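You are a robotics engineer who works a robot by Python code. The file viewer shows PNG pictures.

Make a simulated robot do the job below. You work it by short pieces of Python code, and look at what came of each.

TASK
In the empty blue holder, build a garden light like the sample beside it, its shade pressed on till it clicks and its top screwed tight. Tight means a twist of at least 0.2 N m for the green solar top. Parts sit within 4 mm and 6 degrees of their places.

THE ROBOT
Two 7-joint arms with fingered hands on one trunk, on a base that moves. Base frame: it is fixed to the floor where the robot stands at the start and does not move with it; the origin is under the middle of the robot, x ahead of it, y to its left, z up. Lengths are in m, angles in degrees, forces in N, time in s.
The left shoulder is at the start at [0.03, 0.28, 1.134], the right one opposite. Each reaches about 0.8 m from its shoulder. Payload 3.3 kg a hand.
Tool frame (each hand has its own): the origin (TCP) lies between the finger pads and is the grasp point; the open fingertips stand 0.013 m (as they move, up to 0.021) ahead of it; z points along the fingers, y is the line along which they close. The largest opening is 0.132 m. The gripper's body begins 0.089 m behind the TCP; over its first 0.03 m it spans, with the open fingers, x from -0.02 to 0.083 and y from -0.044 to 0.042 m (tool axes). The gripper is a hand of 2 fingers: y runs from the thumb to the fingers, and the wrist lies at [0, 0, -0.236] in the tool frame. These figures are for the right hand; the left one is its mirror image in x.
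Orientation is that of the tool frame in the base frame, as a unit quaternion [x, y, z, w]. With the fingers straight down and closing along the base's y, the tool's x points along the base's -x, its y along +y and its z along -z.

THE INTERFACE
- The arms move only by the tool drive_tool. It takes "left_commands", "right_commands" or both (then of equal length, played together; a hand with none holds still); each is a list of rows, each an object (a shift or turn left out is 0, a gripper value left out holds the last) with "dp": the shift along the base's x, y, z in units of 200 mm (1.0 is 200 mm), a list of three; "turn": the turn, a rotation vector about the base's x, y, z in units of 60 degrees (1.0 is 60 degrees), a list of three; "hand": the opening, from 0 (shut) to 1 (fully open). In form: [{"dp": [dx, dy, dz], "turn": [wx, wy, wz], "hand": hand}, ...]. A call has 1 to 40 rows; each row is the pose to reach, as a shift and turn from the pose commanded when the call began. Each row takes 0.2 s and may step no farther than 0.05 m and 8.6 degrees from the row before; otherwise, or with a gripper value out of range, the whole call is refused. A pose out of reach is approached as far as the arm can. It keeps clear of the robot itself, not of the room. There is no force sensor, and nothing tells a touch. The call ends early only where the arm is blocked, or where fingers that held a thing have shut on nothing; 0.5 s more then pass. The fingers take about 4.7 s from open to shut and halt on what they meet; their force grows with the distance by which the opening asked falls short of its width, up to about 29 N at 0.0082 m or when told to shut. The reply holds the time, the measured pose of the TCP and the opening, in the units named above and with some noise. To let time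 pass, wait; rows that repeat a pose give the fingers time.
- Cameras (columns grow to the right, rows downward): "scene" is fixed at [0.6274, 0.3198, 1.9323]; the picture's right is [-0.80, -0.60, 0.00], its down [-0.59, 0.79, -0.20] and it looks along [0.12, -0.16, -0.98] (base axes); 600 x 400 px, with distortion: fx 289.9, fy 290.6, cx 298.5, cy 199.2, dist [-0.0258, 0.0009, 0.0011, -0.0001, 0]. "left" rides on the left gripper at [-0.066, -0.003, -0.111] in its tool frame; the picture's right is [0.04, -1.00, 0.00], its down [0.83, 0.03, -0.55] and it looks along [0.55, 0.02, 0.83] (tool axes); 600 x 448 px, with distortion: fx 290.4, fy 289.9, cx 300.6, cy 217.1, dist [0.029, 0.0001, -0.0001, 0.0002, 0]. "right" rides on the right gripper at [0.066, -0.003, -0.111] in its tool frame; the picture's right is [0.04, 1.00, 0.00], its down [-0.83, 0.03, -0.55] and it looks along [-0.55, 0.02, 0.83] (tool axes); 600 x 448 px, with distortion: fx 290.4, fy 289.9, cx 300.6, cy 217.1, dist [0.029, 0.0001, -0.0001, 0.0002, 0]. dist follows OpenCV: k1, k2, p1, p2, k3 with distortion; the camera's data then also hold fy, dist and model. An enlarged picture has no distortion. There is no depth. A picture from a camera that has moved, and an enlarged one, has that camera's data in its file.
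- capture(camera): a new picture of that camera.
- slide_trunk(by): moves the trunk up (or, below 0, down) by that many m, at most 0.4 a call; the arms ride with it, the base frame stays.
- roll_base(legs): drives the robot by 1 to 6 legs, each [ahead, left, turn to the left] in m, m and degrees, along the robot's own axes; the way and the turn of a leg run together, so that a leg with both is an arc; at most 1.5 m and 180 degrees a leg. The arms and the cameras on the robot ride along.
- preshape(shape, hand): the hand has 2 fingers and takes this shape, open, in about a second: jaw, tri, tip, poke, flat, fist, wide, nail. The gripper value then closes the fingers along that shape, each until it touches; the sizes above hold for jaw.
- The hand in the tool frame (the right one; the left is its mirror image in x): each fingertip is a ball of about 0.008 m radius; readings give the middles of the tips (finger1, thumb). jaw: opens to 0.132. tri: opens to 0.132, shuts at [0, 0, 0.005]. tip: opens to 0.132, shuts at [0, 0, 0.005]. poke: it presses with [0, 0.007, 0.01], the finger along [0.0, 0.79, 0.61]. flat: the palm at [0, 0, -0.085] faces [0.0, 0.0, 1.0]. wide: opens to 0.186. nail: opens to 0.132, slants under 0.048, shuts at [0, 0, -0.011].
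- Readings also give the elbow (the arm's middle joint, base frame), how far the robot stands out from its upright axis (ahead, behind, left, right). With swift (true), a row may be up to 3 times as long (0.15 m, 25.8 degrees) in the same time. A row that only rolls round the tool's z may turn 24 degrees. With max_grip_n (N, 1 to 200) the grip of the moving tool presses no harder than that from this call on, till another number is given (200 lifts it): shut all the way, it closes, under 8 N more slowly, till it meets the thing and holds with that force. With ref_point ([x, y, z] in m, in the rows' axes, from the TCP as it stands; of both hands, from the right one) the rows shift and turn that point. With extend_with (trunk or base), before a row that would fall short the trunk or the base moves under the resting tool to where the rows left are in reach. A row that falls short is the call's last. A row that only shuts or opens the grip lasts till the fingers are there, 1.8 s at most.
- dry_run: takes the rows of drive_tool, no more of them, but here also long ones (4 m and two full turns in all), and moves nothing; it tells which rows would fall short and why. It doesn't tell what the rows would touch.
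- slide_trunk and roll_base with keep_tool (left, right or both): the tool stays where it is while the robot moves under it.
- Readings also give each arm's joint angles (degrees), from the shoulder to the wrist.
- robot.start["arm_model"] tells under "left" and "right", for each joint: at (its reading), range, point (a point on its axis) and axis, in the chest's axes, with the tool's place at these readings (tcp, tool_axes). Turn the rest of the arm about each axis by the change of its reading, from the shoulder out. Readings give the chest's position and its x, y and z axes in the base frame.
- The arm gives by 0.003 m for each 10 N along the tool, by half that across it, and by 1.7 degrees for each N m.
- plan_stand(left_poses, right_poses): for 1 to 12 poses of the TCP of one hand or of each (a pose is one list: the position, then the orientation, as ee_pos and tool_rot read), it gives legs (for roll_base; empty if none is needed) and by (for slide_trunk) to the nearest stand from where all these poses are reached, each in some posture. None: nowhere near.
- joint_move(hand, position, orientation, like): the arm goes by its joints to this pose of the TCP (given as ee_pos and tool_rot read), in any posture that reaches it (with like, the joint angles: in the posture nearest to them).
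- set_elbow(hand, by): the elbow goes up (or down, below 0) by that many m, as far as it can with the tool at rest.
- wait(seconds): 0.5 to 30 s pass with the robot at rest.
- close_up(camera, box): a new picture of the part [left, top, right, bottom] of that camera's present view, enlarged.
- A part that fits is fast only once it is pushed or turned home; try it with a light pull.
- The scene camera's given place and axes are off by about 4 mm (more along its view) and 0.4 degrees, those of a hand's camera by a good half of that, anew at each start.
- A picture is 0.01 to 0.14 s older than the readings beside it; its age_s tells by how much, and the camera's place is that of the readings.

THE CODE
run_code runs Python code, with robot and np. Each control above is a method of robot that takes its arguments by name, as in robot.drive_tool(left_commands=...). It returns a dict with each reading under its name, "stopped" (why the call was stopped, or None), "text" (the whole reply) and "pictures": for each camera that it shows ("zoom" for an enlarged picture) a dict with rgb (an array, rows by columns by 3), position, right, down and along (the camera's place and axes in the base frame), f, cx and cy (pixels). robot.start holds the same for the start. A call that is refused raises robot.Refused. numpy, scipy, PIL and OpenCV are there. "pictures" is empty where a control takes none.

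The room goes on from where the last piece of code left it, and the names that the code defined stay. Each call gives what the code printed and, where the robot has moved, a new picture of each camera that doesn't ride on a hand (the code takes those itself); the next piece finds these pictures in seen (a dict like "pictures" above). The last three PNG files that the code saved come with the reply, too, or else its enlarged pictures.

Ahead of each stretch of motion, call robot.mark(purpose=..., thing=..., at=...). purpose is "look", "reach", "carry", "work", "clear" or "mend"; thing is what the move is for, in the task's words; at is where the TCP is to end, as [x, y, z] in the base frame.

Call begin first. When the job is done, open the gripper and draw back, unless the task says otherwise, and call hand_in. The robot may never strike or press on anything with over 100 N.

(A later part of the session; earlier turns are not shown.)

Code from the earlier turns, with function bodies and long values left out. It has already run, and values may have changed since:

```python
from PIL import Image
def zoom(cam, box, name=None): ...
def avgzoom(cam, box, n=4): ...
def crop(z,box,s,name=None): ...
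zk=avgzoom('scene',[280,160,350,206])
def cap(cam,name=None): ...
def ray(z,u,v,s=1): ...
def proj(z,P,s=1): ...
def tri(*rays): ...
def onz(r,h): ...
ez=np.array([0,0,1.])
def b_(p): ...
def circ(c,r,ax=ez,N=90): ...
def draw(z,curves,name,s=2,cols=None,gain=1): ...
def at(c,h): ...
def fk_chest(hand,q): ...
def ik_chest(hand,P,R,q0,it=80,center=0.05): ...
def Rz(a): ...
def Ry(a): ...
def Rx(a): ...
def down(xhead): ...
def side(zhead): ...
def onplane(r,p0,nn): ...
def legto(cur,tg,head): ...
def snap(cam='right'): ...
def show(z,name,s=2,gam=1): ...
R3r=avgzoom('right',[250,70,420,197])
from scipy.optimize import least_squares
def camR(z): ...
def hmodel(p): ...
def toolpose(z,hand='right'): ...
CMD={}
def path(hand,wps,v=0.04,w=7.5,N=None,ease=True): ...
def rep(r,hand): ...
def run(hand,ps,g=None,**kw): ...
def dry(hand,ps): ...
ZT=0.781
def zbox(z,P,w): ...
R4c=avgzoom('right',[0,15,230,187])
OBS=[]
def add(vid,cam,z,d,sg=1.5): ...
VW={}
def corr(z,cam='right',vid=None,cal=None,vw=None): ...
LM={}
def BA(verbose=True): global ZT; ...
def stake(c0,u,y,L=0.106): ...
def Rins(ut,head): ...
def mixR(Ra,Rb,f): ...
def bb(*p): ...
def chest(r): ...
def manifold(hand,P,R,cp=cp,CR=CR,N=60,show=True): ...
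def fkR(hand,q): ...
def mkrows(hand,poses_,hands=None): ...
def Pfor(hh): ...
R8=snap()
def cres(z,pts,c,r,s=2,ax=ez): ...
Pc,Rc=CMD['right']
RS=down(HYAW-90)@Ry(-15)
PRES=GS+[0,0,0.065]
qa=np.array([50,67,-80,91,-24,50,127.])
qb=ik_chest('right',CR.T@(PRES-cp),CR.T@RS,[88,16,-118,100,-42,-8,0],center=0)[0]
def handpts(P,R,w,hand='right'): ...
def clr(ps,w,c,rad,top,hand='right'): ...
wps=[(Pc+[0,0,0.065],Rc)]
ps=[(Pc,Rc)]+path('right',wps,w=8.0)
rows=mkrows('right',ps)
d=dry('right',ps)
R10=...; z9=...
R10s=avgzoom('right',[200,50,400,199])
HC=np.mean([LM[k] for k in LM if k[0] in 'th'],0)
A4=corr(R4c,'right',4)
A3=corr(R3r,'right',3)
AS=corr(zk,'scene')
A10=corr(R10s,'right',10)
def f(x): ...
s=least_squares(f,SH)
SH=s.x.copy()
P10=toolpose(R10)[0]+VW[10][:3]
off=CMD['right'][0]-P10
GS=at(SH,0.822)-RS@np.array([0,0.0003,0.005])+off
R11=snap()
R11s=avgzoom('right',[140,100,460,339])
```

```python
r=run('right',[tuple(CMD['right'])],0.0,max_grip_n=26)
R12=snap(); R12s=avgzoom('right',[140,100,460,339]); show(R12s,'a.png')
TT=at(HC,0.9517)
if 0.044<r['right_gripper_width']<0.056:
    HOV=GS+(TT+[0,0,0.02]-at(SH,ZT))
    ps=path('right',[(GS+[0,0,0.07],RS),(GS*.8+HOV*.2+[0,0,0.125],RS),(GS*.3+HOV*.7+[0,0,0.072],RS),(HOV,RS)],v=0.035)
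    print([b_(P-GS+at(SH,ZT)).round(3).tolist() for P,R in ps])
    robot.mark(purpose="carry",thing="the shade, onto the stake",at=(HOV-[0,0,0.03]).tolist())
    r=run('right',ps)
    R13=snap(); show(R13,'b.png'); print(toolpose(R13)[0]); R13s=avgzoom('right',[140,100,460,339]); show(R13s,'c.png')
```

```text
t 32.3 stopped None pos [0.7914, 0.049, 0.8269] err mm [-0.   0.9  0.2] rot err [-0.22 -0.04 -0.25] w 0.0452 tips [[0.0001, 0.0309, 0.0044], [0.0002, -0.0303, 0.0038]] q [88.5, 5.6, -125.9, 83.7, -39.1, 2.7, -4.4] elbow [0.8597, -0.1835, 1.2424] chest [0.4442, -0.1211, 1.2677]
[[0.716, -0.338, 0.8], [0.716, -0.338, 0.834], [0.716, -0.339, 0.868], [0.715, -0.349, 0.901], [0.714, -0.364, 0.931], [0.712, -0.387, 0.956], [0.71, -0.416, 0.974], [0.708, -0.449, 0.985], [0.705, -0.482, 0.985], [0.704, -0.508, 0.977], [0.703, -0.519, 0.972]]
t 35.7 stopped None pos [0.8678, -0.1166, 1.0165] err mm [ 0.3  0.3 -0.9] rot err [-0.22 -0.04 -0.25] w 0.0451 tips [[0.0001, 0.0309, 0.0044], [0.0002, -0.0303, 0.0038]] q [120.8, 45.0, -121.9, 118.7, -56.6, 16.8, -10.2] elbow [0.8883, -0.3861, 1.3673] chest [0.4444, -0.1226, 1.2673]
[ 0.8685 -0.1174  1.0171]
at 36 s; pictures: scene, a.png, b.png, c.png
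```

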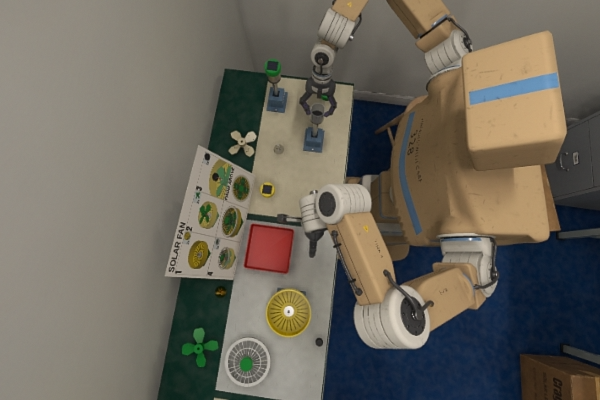

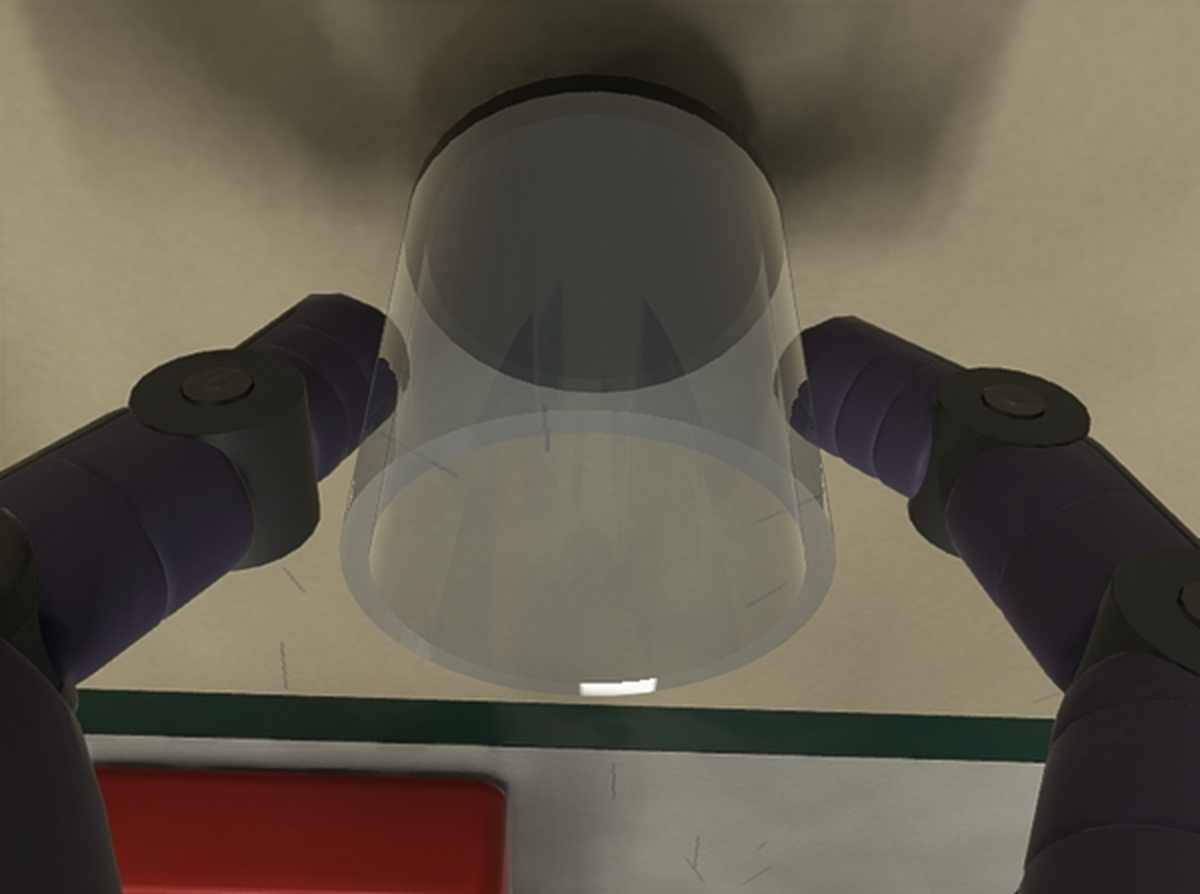

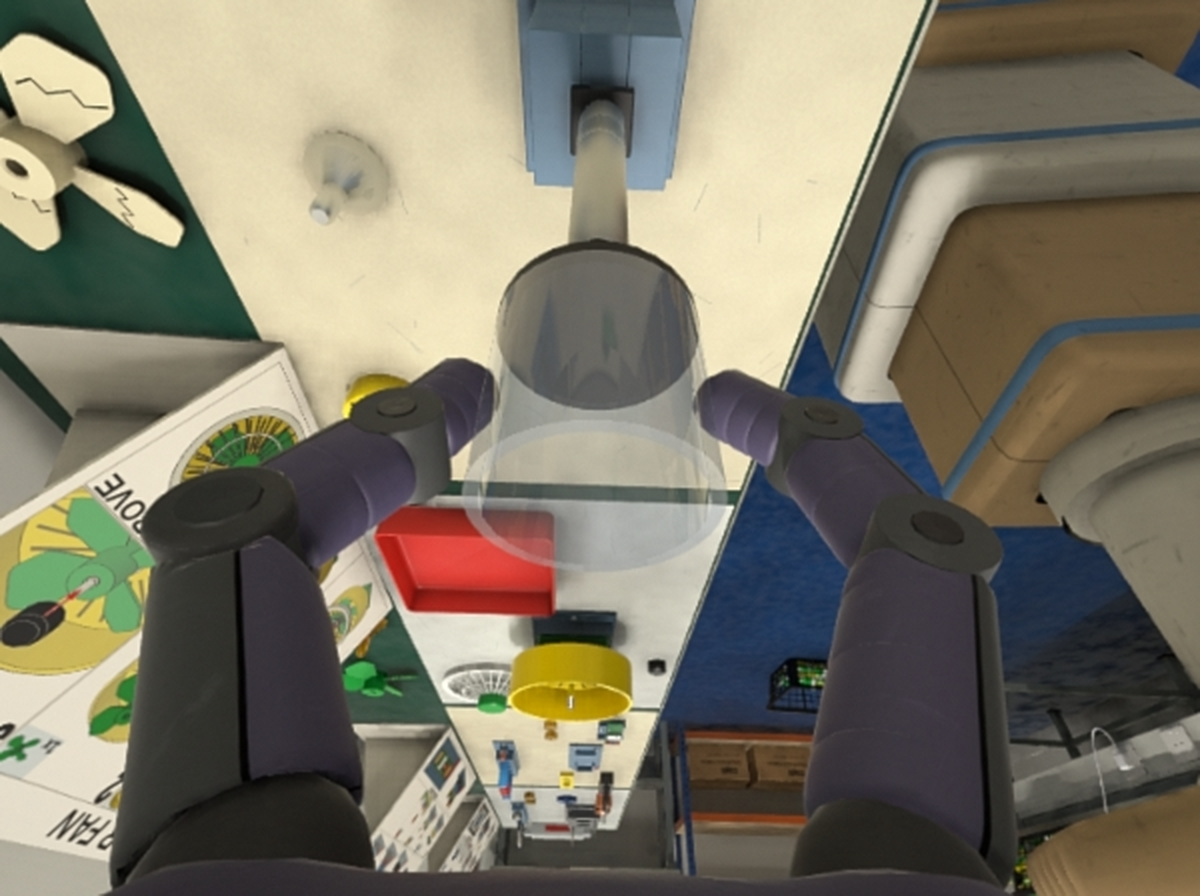

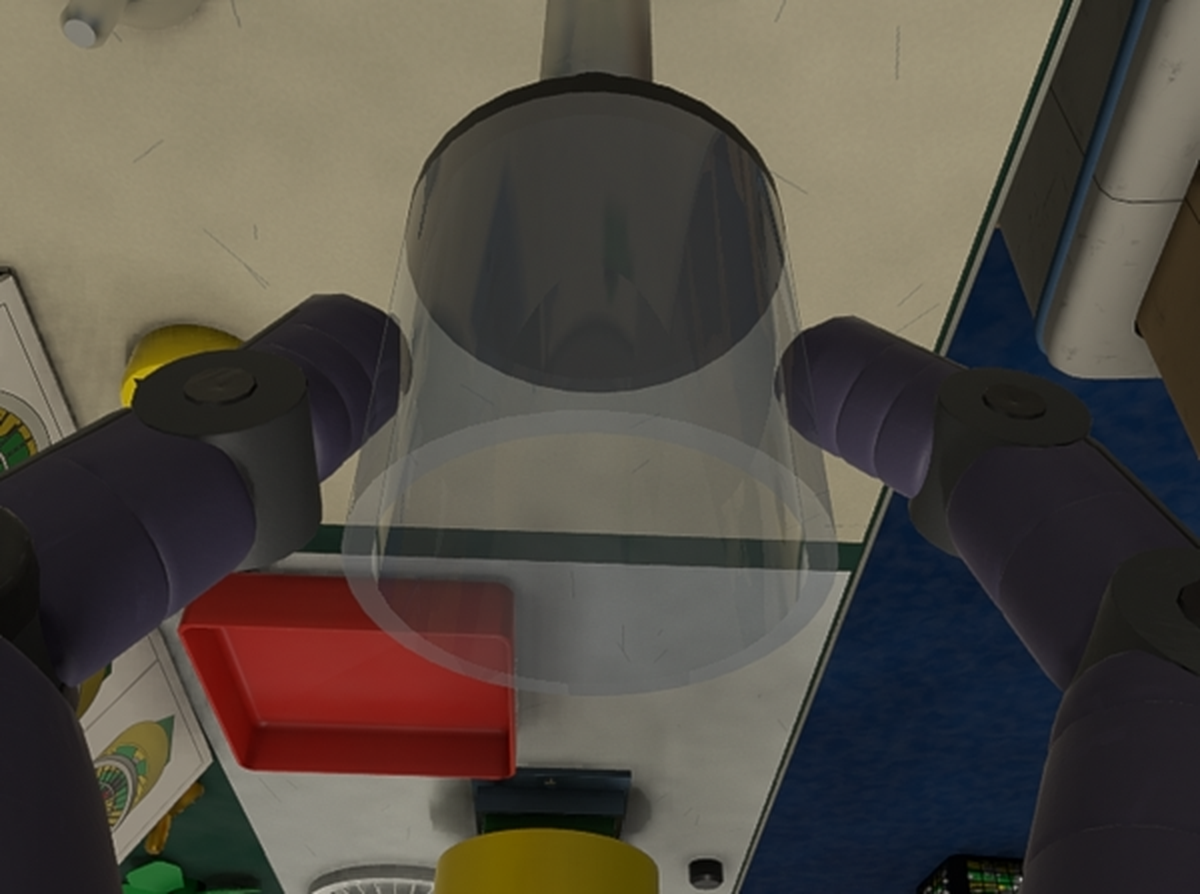

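```python
R13h=avgzoom('right',[205,0,395,142]); show(R13h,'a.png')
z13=avgzoom('scene',[275,95,365,155]); show(z13,'b.png')
```

```text
at 36 s; pictures: a.png, b.png
```

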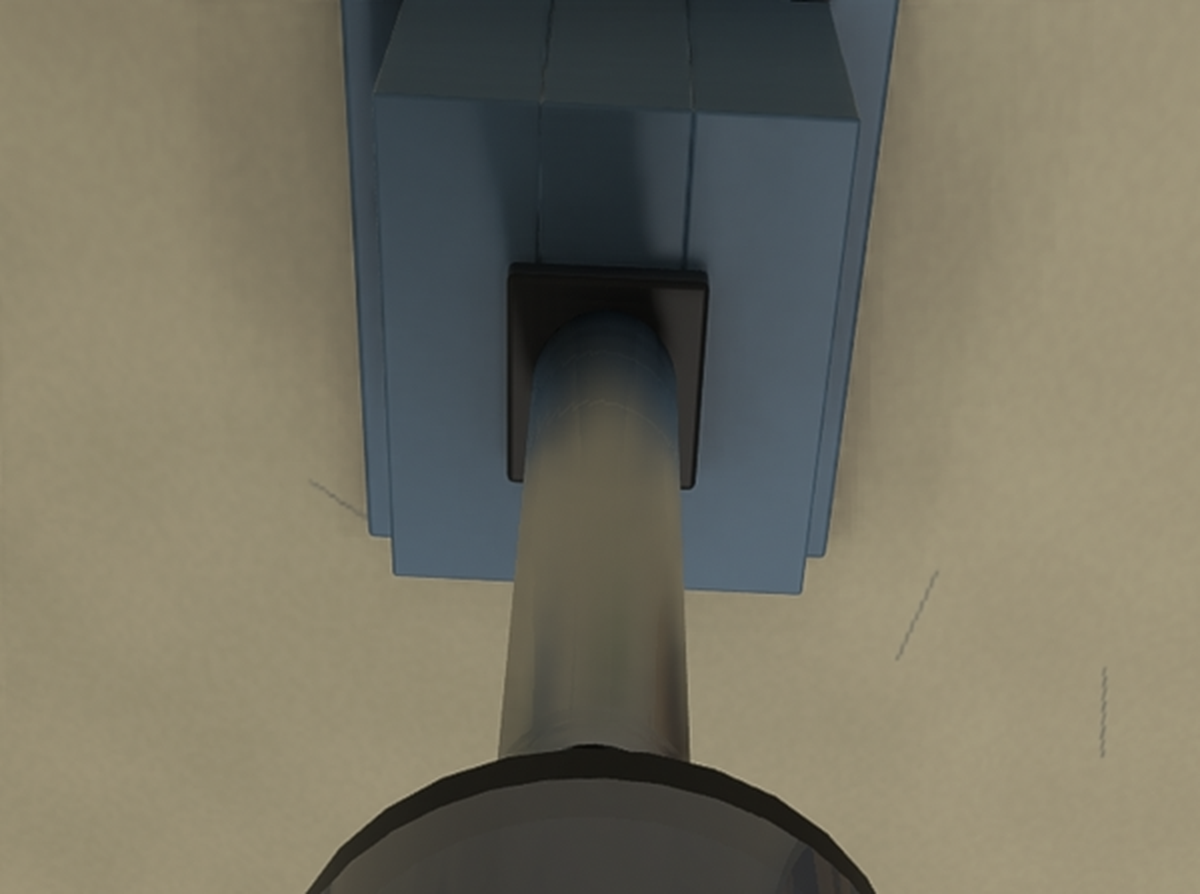

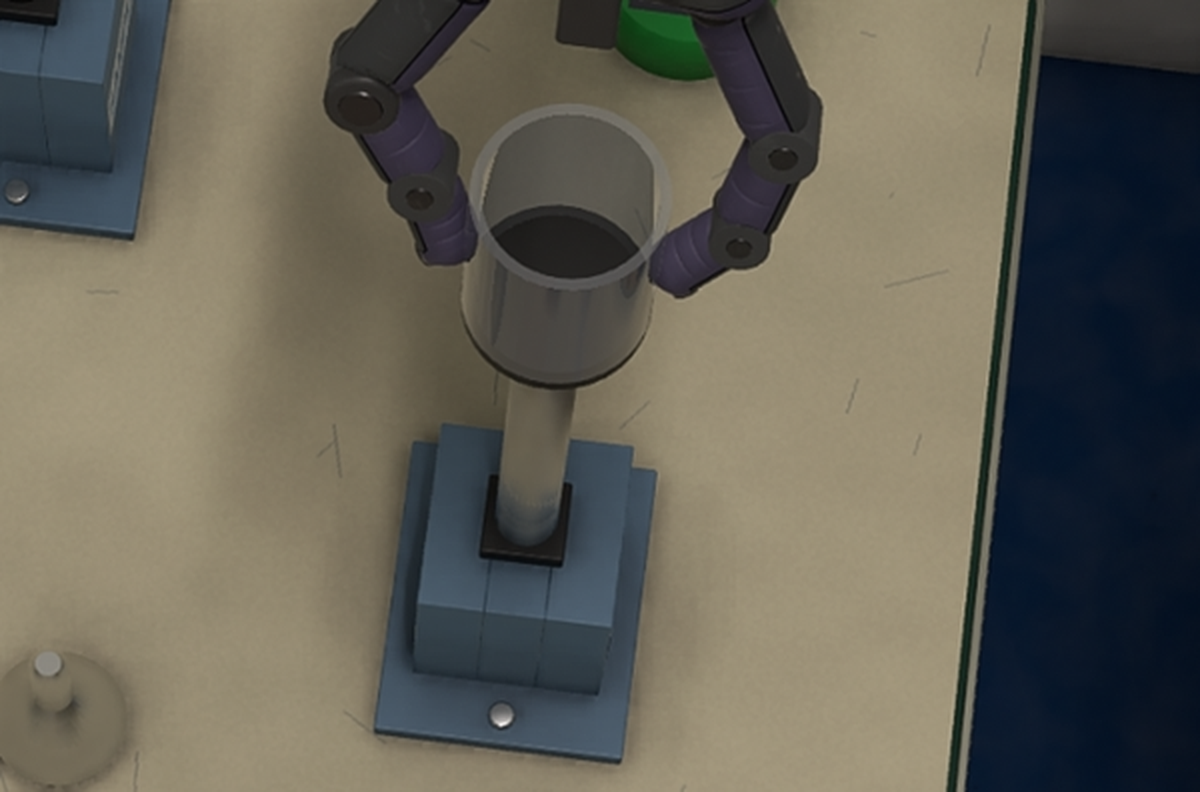

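```python
add(13,'right',R13h,{'tBR':(373,93),'tFR':(861,121),'tBL':(393,575),'tFL':(802,594),'sG2':(309,481)},2)
add(13,'right',R13s,{'refl':(80,33),'sA1':(923,284),'sA2':(898,306),'sB1':(937,305)},2)
BA()
HC=np.mean([LM[k] for k in LM if k[0] in 'th'],0); print(HC)
TT=tri(ray(corr(R8,'right',8),621,53,2),ray(corr(z9,'scene'),547,358,2))[0]; print('tube top',TT)
A=corr(R13s,'right',13); Sc=corr(z13,'scene'); RSH=.0259
def f(x):
    ax=np.array([x[3],x[4],1]); ax/=np.linalg.norm(ax); fl=x[:3]+ax*.0187; rim=x[:3]+ax*.070
    return np.r_[cres(A,[(341,548),(588,410),(838,555),(595,696)],rim,RSH,2,ax),cres(A,[(595,91),(596,392),(405,240),(785,243)],fl,RSH,2,ax),
      cres(Sc,[(470,196),(570,103),(671,198),(568,290)],rim,RSH,2,ax),cres(Sc,[(560,205),(556,383),(462,295)],fl,RSH,2,ax)]*1e3
s=least_squares(f,np.r_[TT+[0,0,.02],0,0]); print(s.x,s.fun.round(1)); hub=s.x[:3]; print('hub - tube top',b_(hub-TT)*1e3,b_(hub-HC)*1e3,'tilt',np.degrees(b_([s.x[3],s.x[4],0])))
axs=np.array([s.x[3],s.x[4],1])
draw(corr(R13h,'right',13),[circ(TT,.008),circ(TT-[0,0,.0025],.0097),circ(hub,.0145)],'a.png')
```

```text
cost 30.181325141110033 355 ZT 0.7809702379862747 +- 0.0007317311997472022
right [ 1.6 -0.9 -0.4] [ 0.05  0.15 -0.24] sd [0.4 0.5 1. ] [0.07 0.08 0.1 ]
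left [-0.  0. -0.] [-0.  0. -0.] sd [2.5 2.5 4. ] [0.3 0.3 0.3]
scene [ 1.1 -1.1  1.8] [0.3  0.1  0.18] sd [2.9 2.9 2.4] [0.14 0.14 0.1 ]
0 [ 0.5  0.4 -0.1] [0.03 0.03 0.02]
10 [-0.7  0.4 -0.3] [0.02 0.02 0.01]
13 [-0.5  0.5 -0.4] [0.02 0.01 0.01]
2 [-1.1 -0.   0.1] [-0.02  0.03  0.05]
3 [ 0.5 -1.2  1. ] [-0.01 -0.02 -0.07]
4 [ 0.9 -0.4 -0.5] [-0.03 -0.03 -0.01]
5 [-0.1  0.3  0.2] [ 0.01  0.   -0.  ]
7 [ 0.5 -0.6  0.3] [-0.01 -0.02  0.02]
8 [-0.   0.4 -0.2] [-0.03 -0.   -0.01]
[('tip', 'right', array([-2. , -1.6])), ('tip', 'right', array([ 2.8, -2.1]))]
[ 0.8663 -0.115   0.8427]
tube top [ 0.8662 -0.115   0.952 ]
[ 0.8664 -0.1153  0.9711 -0.0047  0.0033] [ 0.1 -0.2 -0.1  0.3  0.3 -0.5  0.  -0.3 -0.3  0.3 -0.1 -0.1 -0.4  0.3 -0.3]
hub - tube top [ 0.0304 -0.3383 19.0598] [ -0.0934  -0.3145 128.41  ] tilt [-0.1465  0.297   0.    ]
at 36 s; pictures: a.png
```

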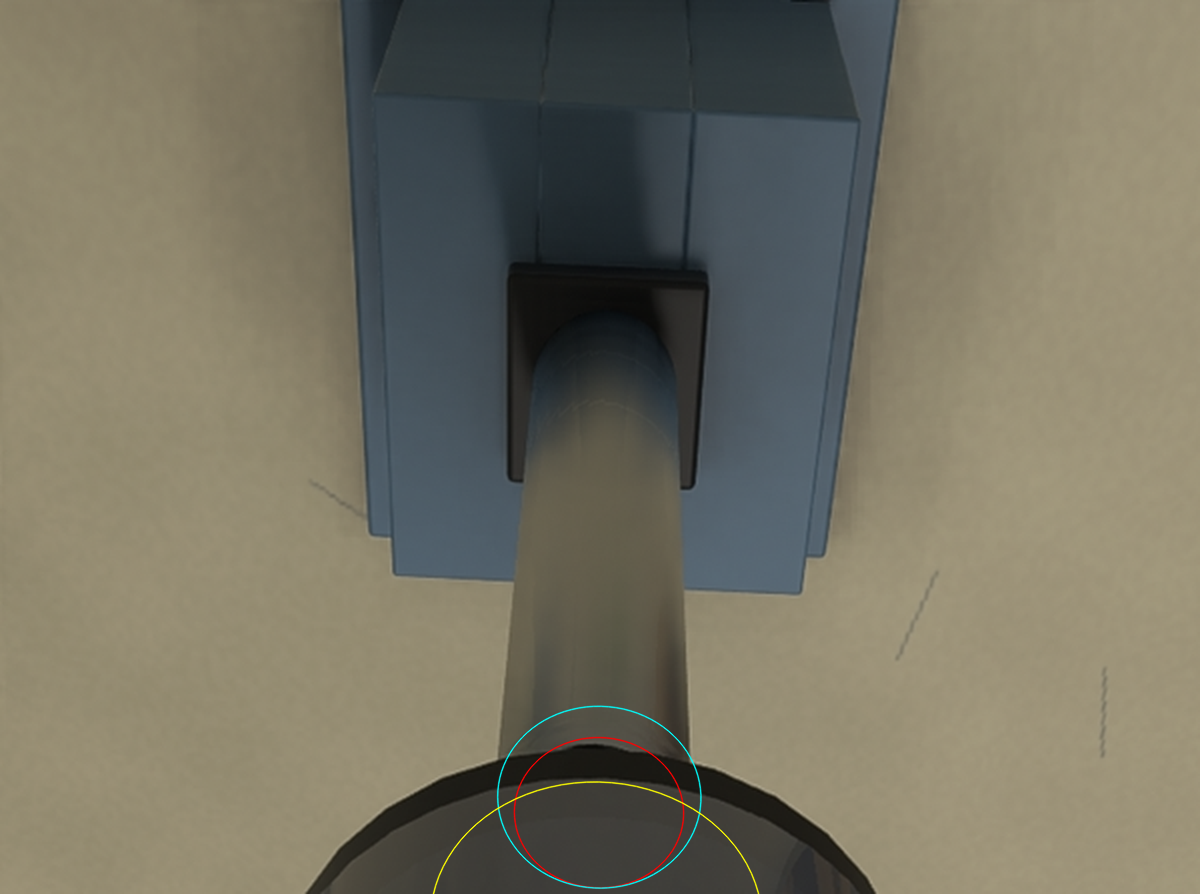

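```python
P0=CMD['right'][0]+bb(0.0003,0.0003,0); gap=0.019
def Pd(d): return P0-[0,0,gap+d]
ZB=[285,92,345,132]
za=avgzoom('scene',ZB)
robot.mark(purpose="work",thing="press the shade onto the stake till it clicks",at=Pd(0.016).tolist())
r=run('right',[(Pd(d),RS) for d in (-0.011,-0.004,0.0,0.004,0.008,0.012,0.015)])
def shade_view(name1='a.png',name2='b.png',zf=0.9562):
    z=avgzoom('scene',ZB); c=at(TT,zf)
    draw(corr(z,'scene'),[circ(c,RSH),circ(c+[0,0,.0513],RSH)],name1)
    h=avgzoom('right',[140,100,460,339]); show(h,name2); print(toolpose(h)[0]); return z,h
z14,R14s=shade_view()
```

```text
t 37.3 stopped None pos [0.8665, -0.1163, 0.9843] err mm [-1.1  0.2  0.9] rot err [-0.22 -0.04 -0.25] w 0.0451 tips [[0.0001, 0.0309, 0.0044], [0.0002, -0.0303, 0.0038]] q [115.6, 44.6, -123.0, 117.5, -54.2, 12.2, -12.1] elbow [0.8944, -0.3787, 1.3471] chest [0.4443, -0.1226, 1.2673]
[ 0.8684 -0.1167  0.9851]
at 37 s; pictures: scene, a.png, b.png
```

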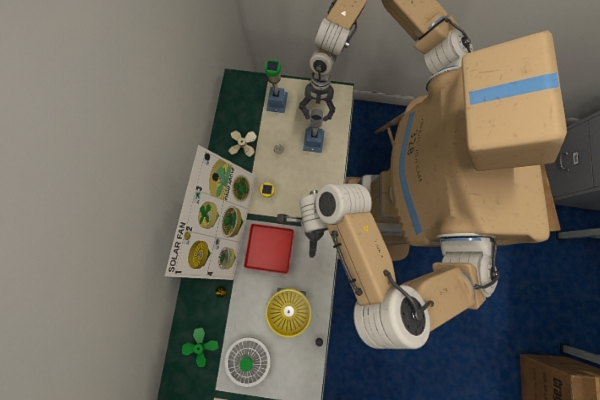

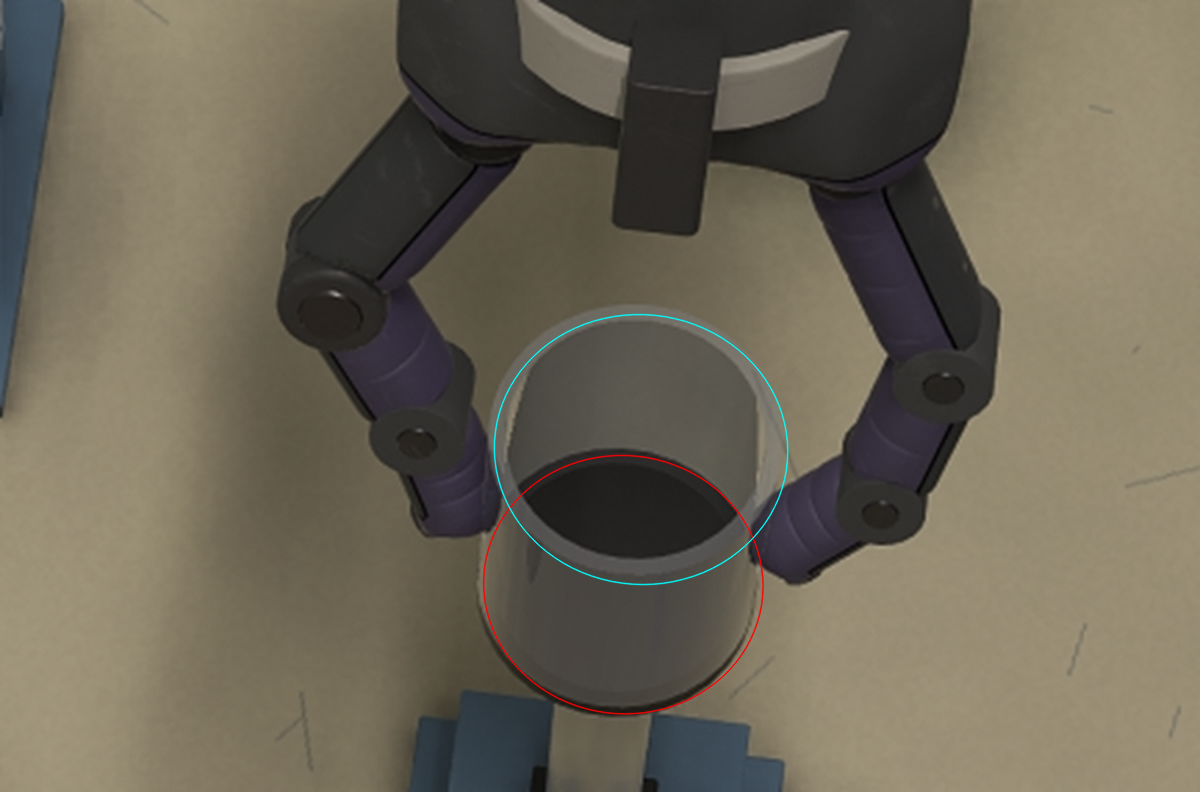

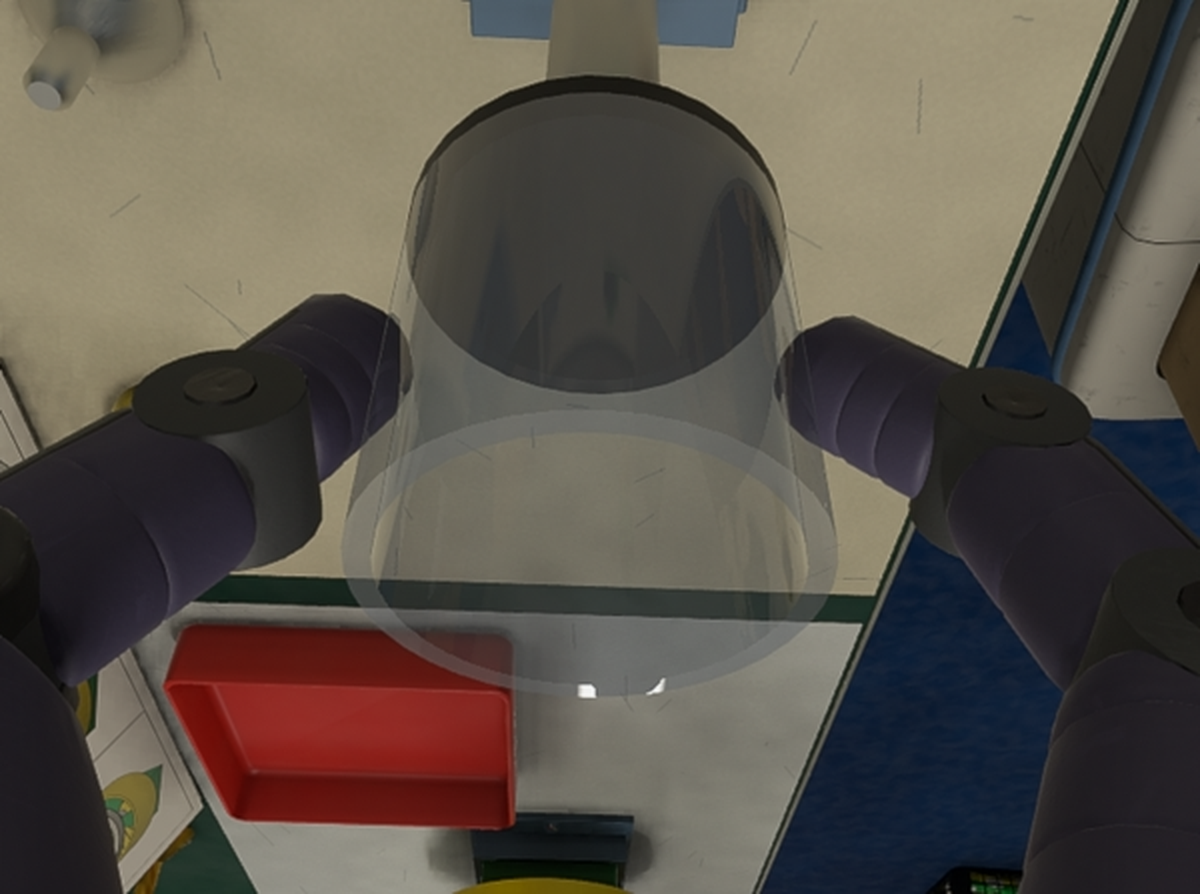

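```python
P0=P0-bb(0.0004,0,0)
r=run('right',[(Pd(d),RS) for d in (0.017,0.019,0.021)])
z15,R15s=shade_view()
```

```text
t 38.3 stopped None pos [0.8682, -0.1163, 0.9828] err mm [0.9 0.4 5.4] rot err [ 0.03 -0.06 -0.27] w 0.0453 tips [[0.0001, 0.0309, 0.0044], [0.0002, -0.0303, 0.0038]] q [115.1, 44.6, -123.0, 117.1, -53.9, 11.9, -12.5] elbow [0.8963, -0.3778, 1.3455] chest [0.4434, -0.1231, 1.2697]
[ 0.8689 -0.1159  0.9838]
at 38 s; pictures: scene, a.png, b.png
```

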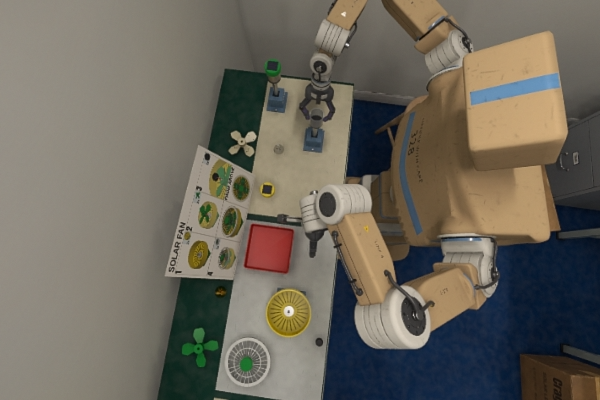

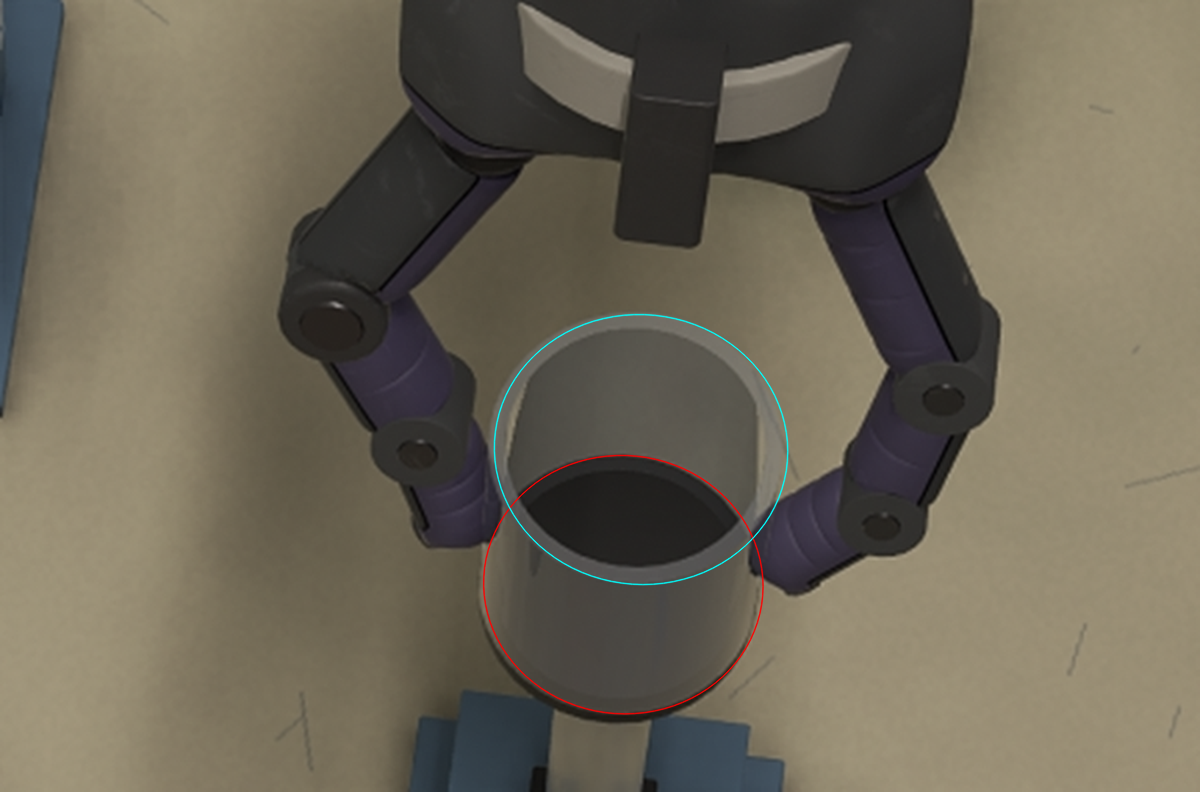

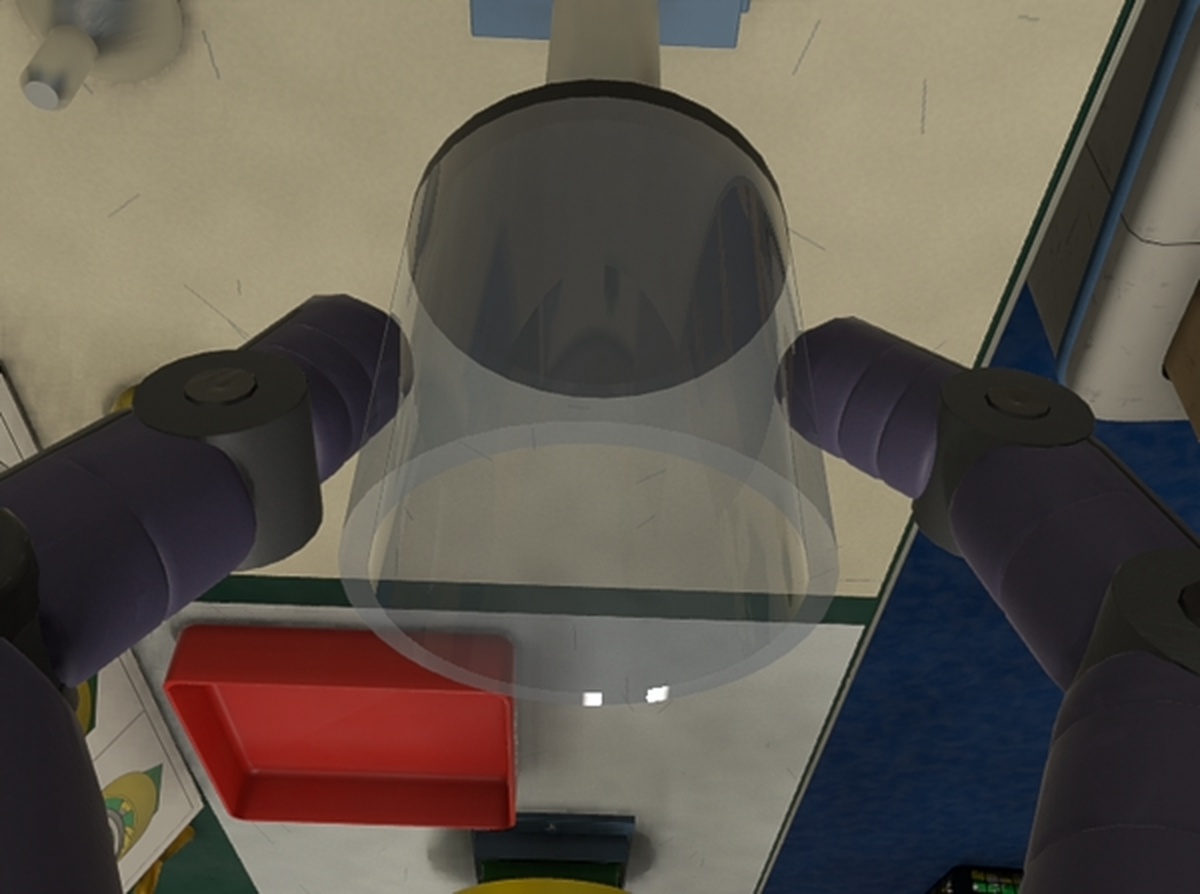

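```python
from scipy.ndimage import map_coordinates, gaussian_filter
def edgepts(z,c,rad,ax=ez,rng_=5,N=72,thr=1.0,sel=None):
    g=gaussian_filter(z['rgb'].astype(float),(0.7,0.7,0))
    P=circ(c,rad,ax,N+1)[:-1]; q=proj(z,P); q2=proj(z,c+(P-c)*1.02); 
    tg=np.roll(q,-1,0)-np.roll(q,1,0); nn=np.stack([tg[:,1],-tg[:,0]],1); nn/=np.linalg.norm(nn,axis=1)[:,None]
    ss=np.arange(-rng_,rng_+.01,.2); out=[]
    for i in range(N):
        if sel is not None and not sel(P[i]-c): continue
        xy=q[i]+np.outer(ss,nn[i]); v=np.stack([map_coordinates(g[...,k],[xy[:,1],xy[:,0]],order=3,prefilter=False) for k in range(3)],1)
        d=np.linalg.norm(np.gradient(v,axis=0),axis=1)/.2; j=d.argmax()
        if 1<j<len(ss)-2 and d[j]>thr: out.append(xy[j])
    return np.array(out)
def fitshade(views,x0):
    x=np.array(x0,float)
    def geo(x):
        ax=np.array([x[3],x[4],1]); ax/=np.linalg.norm(ax); return ax,[(x[:3],RSH),(x[:3]+ax*.0513,RSH),(x[:3]+ax*.0513,.023)]
    for rg in (4,3,2.5):
        ax,cs=geo(x); E=[]
        for z in views:
            for i,(c,rad) in enumerate(cs):
                away=c-z['position']; away[2]=0
                E.append((z,i,edgepts(z,c,rad,ax,rg,48,sel=(lambda d:d@away>0) if i==0 else None)))
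        def f(x):
            ax,cs=geo(x); return np.concatenate([cres(z,p,*cs[i],1,ax) for z,i,p in E])*1e3
        s=least_squares(f,x,loss='cauchy',f_scale=.25,x_scale=1e-3); x=s.x
    print('floor',x[:3],'rel holder mm',np.round(b_(x[:3]-HC)*1e3,2),'tilt',np.round(np.degrees(b_([x[3],x[4],0]))[:2],2),'mad',np.median(np.abs(s.fun)).round(2),len(s.fun)); return x
add(14,'right',R14s,{'tBL':(472,37),'tFL':(735,47),'refl':(44,95)},1.5); add(15,'right',R15s,{'tBL':(472,37),'tFL':(738,48),'refl':(41,95)},1.5)
BA(); HC=np.mean([LM[k] for k in LM if k[0] in 'th'],0)
x13=fitshade([corr(R13s,'right',13),corr(za,'scene')],np.r_[hub+[0,0,.0187],0,0])
x14=fitshade([corr(R14s,'right',14),corr(z14,'scene')],np.r_[at(TT,.958)+bb(.0007,-.0003,0),0,0])
x15=fitshade([corr(R15s,'right',15),corr(z15,'scene')],np.r_[at(TT,.957)+bb(.0005,.0003,0),0,0])
```

```text
cost 33.11310466043298 379 ZT 0.7811066014816607 +- 0.000720647903078828
right [ 1.6 -0.9 -0.5] [ 0.04  0.14 -0.22] sd [0.3 0.4 1. ] [0.07 0.07 0.1 ]
left [-0.  0.  0.] [ 0. -0. -0.] sd [2.5 2.5 4. ] [0.3 0.3 0.3]
scene [ 1.2 -1.1  1.5] [0.3  0.09 0.19] sd [2.9 2.9 2.4] [0.14 0.14 0.1 ]
0 [ 0.5  0.4 -0.1] [0.03 0.03 0.02]
10 [-0.7  0.3 -0.2] [0.02 0.02 0.01]
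13 [-0.5  0.3 -0.3] [0.01 0.01 0.01]
14 [ 0.2  0.5 -0.1] [ 0.02 -0.01 -0.01]
15 [-0.1  0.  -0.7] [-0.02  0.01 -0.01]
2 [-1.2 -0.1  0.2] [-0.02  0.03  0.05]
3 [ 0.4 -1.3  1.2] [-0.01 -0.02 -0.07]
4 [ 0.8 -0.4 -0.4] [-0.03 -0.03 -0.  ]
5 [-0.1  0.3  0.3] [ 0.01  0.01 -0.  ]
7 [ 0.5 -0.7  0.4] [-0.   -0.02  0.02]
8 [ 0.   0.3 -0.2] [-0.03 -0.   -0.01]
[('tip', 'right', array([-1.7, -1.3])), ('tip', 'right', array([ 3.5, -1.6]))]
floor [ 0.8667 -0.1156  0.9902] rel holder mm [  0.1   -0.61 147.31] tilt [-0.45  0.48] mad 0.14 219
floor [ 0.8677 -0.1151  0.9588] rel holder mm [  1.22  -0.69 115.94] tilt [-0.21  0.45] mad 0.17 220
floor [ 0.8672 -0.1144  0.9575] rel holder mm [  1.12   0.19 114.65] tilt [-0.05  0.32] mad 0.17 224
at 38 s; pictures: none, as the robot has not moved
```

```python
P0=P0-bb(0.0008,0.0006,0)
r=run('right',[(Pd(d),RS) for d in (0.023,0.025,0.0265)])
z16,R16s=shade_view()
```

```text
t 39.2 stopped None pos [0.868, -0.1156, 0.9808] err mm [1.1 2.  8.9] rot err [ 0.33 -0.25 -0.15] w 0.0461 tips [[-0.0005, 0.0302, 0.0039], [0.0007, -0.0298, 0.0037]] q [115.5, 44.6, -124.2, 117.3, -52.7, 11.6, -12.6] elbow [0.8942, -0.3778, 1.3469] chest [0.4426, -0.1226, 1.268]
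[ 0.8673 -0.1167  0.9807]
at 39 s; pictures: scene, a.png, b.png
```

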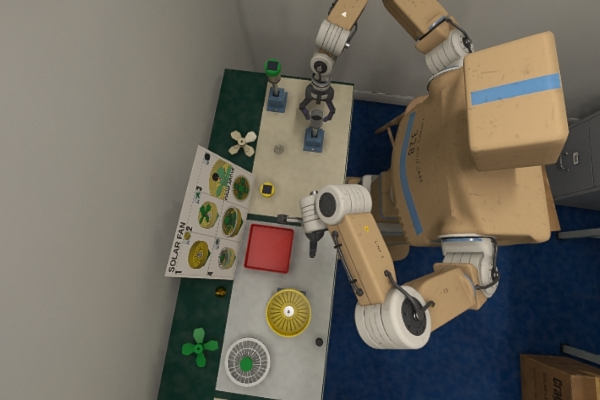

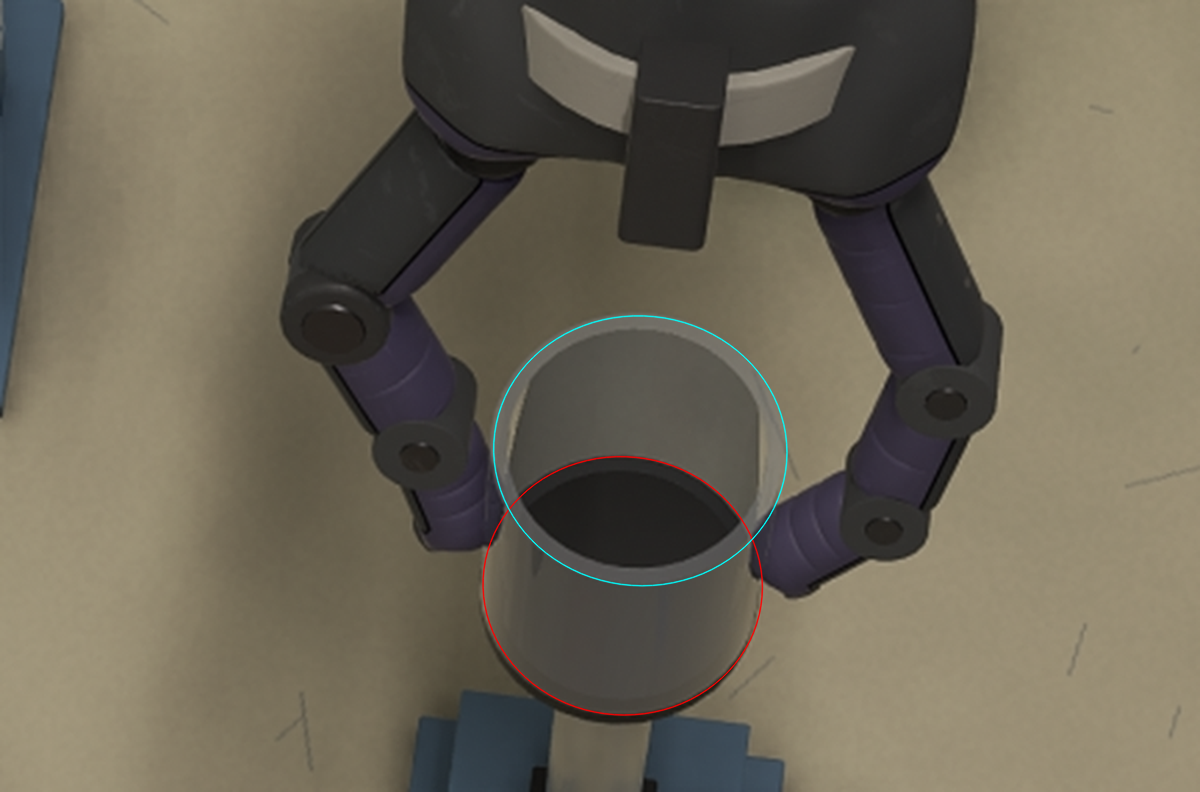

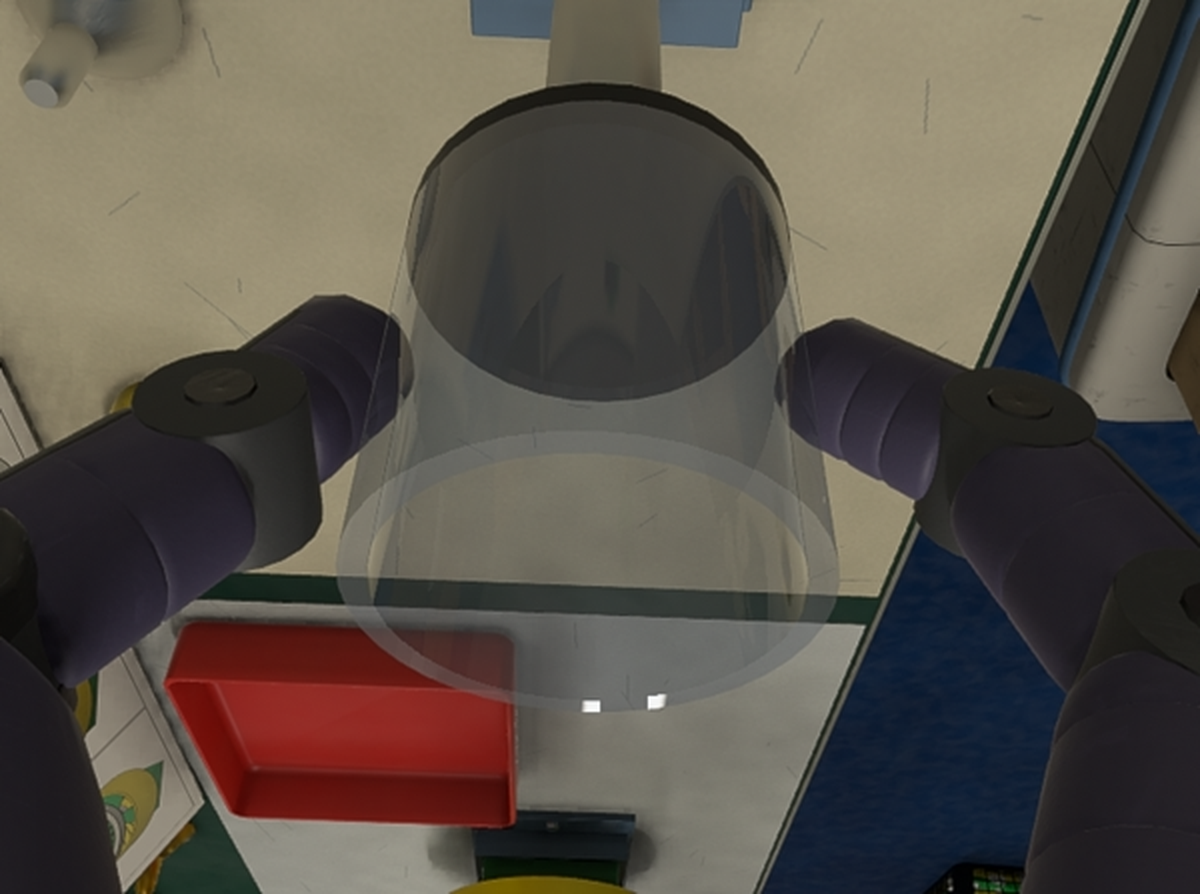

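```python
ZC=[283,105,349,149]
zc0=avgzoom('scene',ZC); hc0=avgzoom('right',[205,0,395,142])
robot.mark(purpose="work",thing="light pull on the shade to check the click",at=Pd(0.013).tolist())
r=run('right',[(Pd(d),RS) for d in (0.021,0.016,0.013)])
zc1=avgzoom('scene',ZC); hc1=avgzoom('right',[205,0,395,142]); print(toolpose(hc1)[0])
def side2(zs_,name,box=(150,0,450,396),s=2):
    ims=[np.array(crop(z,box,s)) for z in zs_]; Image.fromarray(np.hstack(ims)).save(name)
side2([zc0,zc1],'a.png'); side2([hc0,hc1],'b.png',(150,0,450,447))
```

```text
t 40.2 stopped None pos [0.8688, -0.118, 0.985] err mm [ 1.9 -0.4 -0.4] rot err [-0.22 -0.04 -0.25] w 0.0456 tips [[0.0002, 0.0306, 0.005], [-0.0002, -0.0297, 0.0039]] q [116.3, 44.7, -123.8, 118.1, -53.8, 12.2, -11.8] elbow [0.8953, -0.3799, 1.3531] chest [0.4452, -0.1233, 1.267]
[ 0.8682 -0.1185  0.9855]
at 40 s; pictures: scene, a.png, b.png
```

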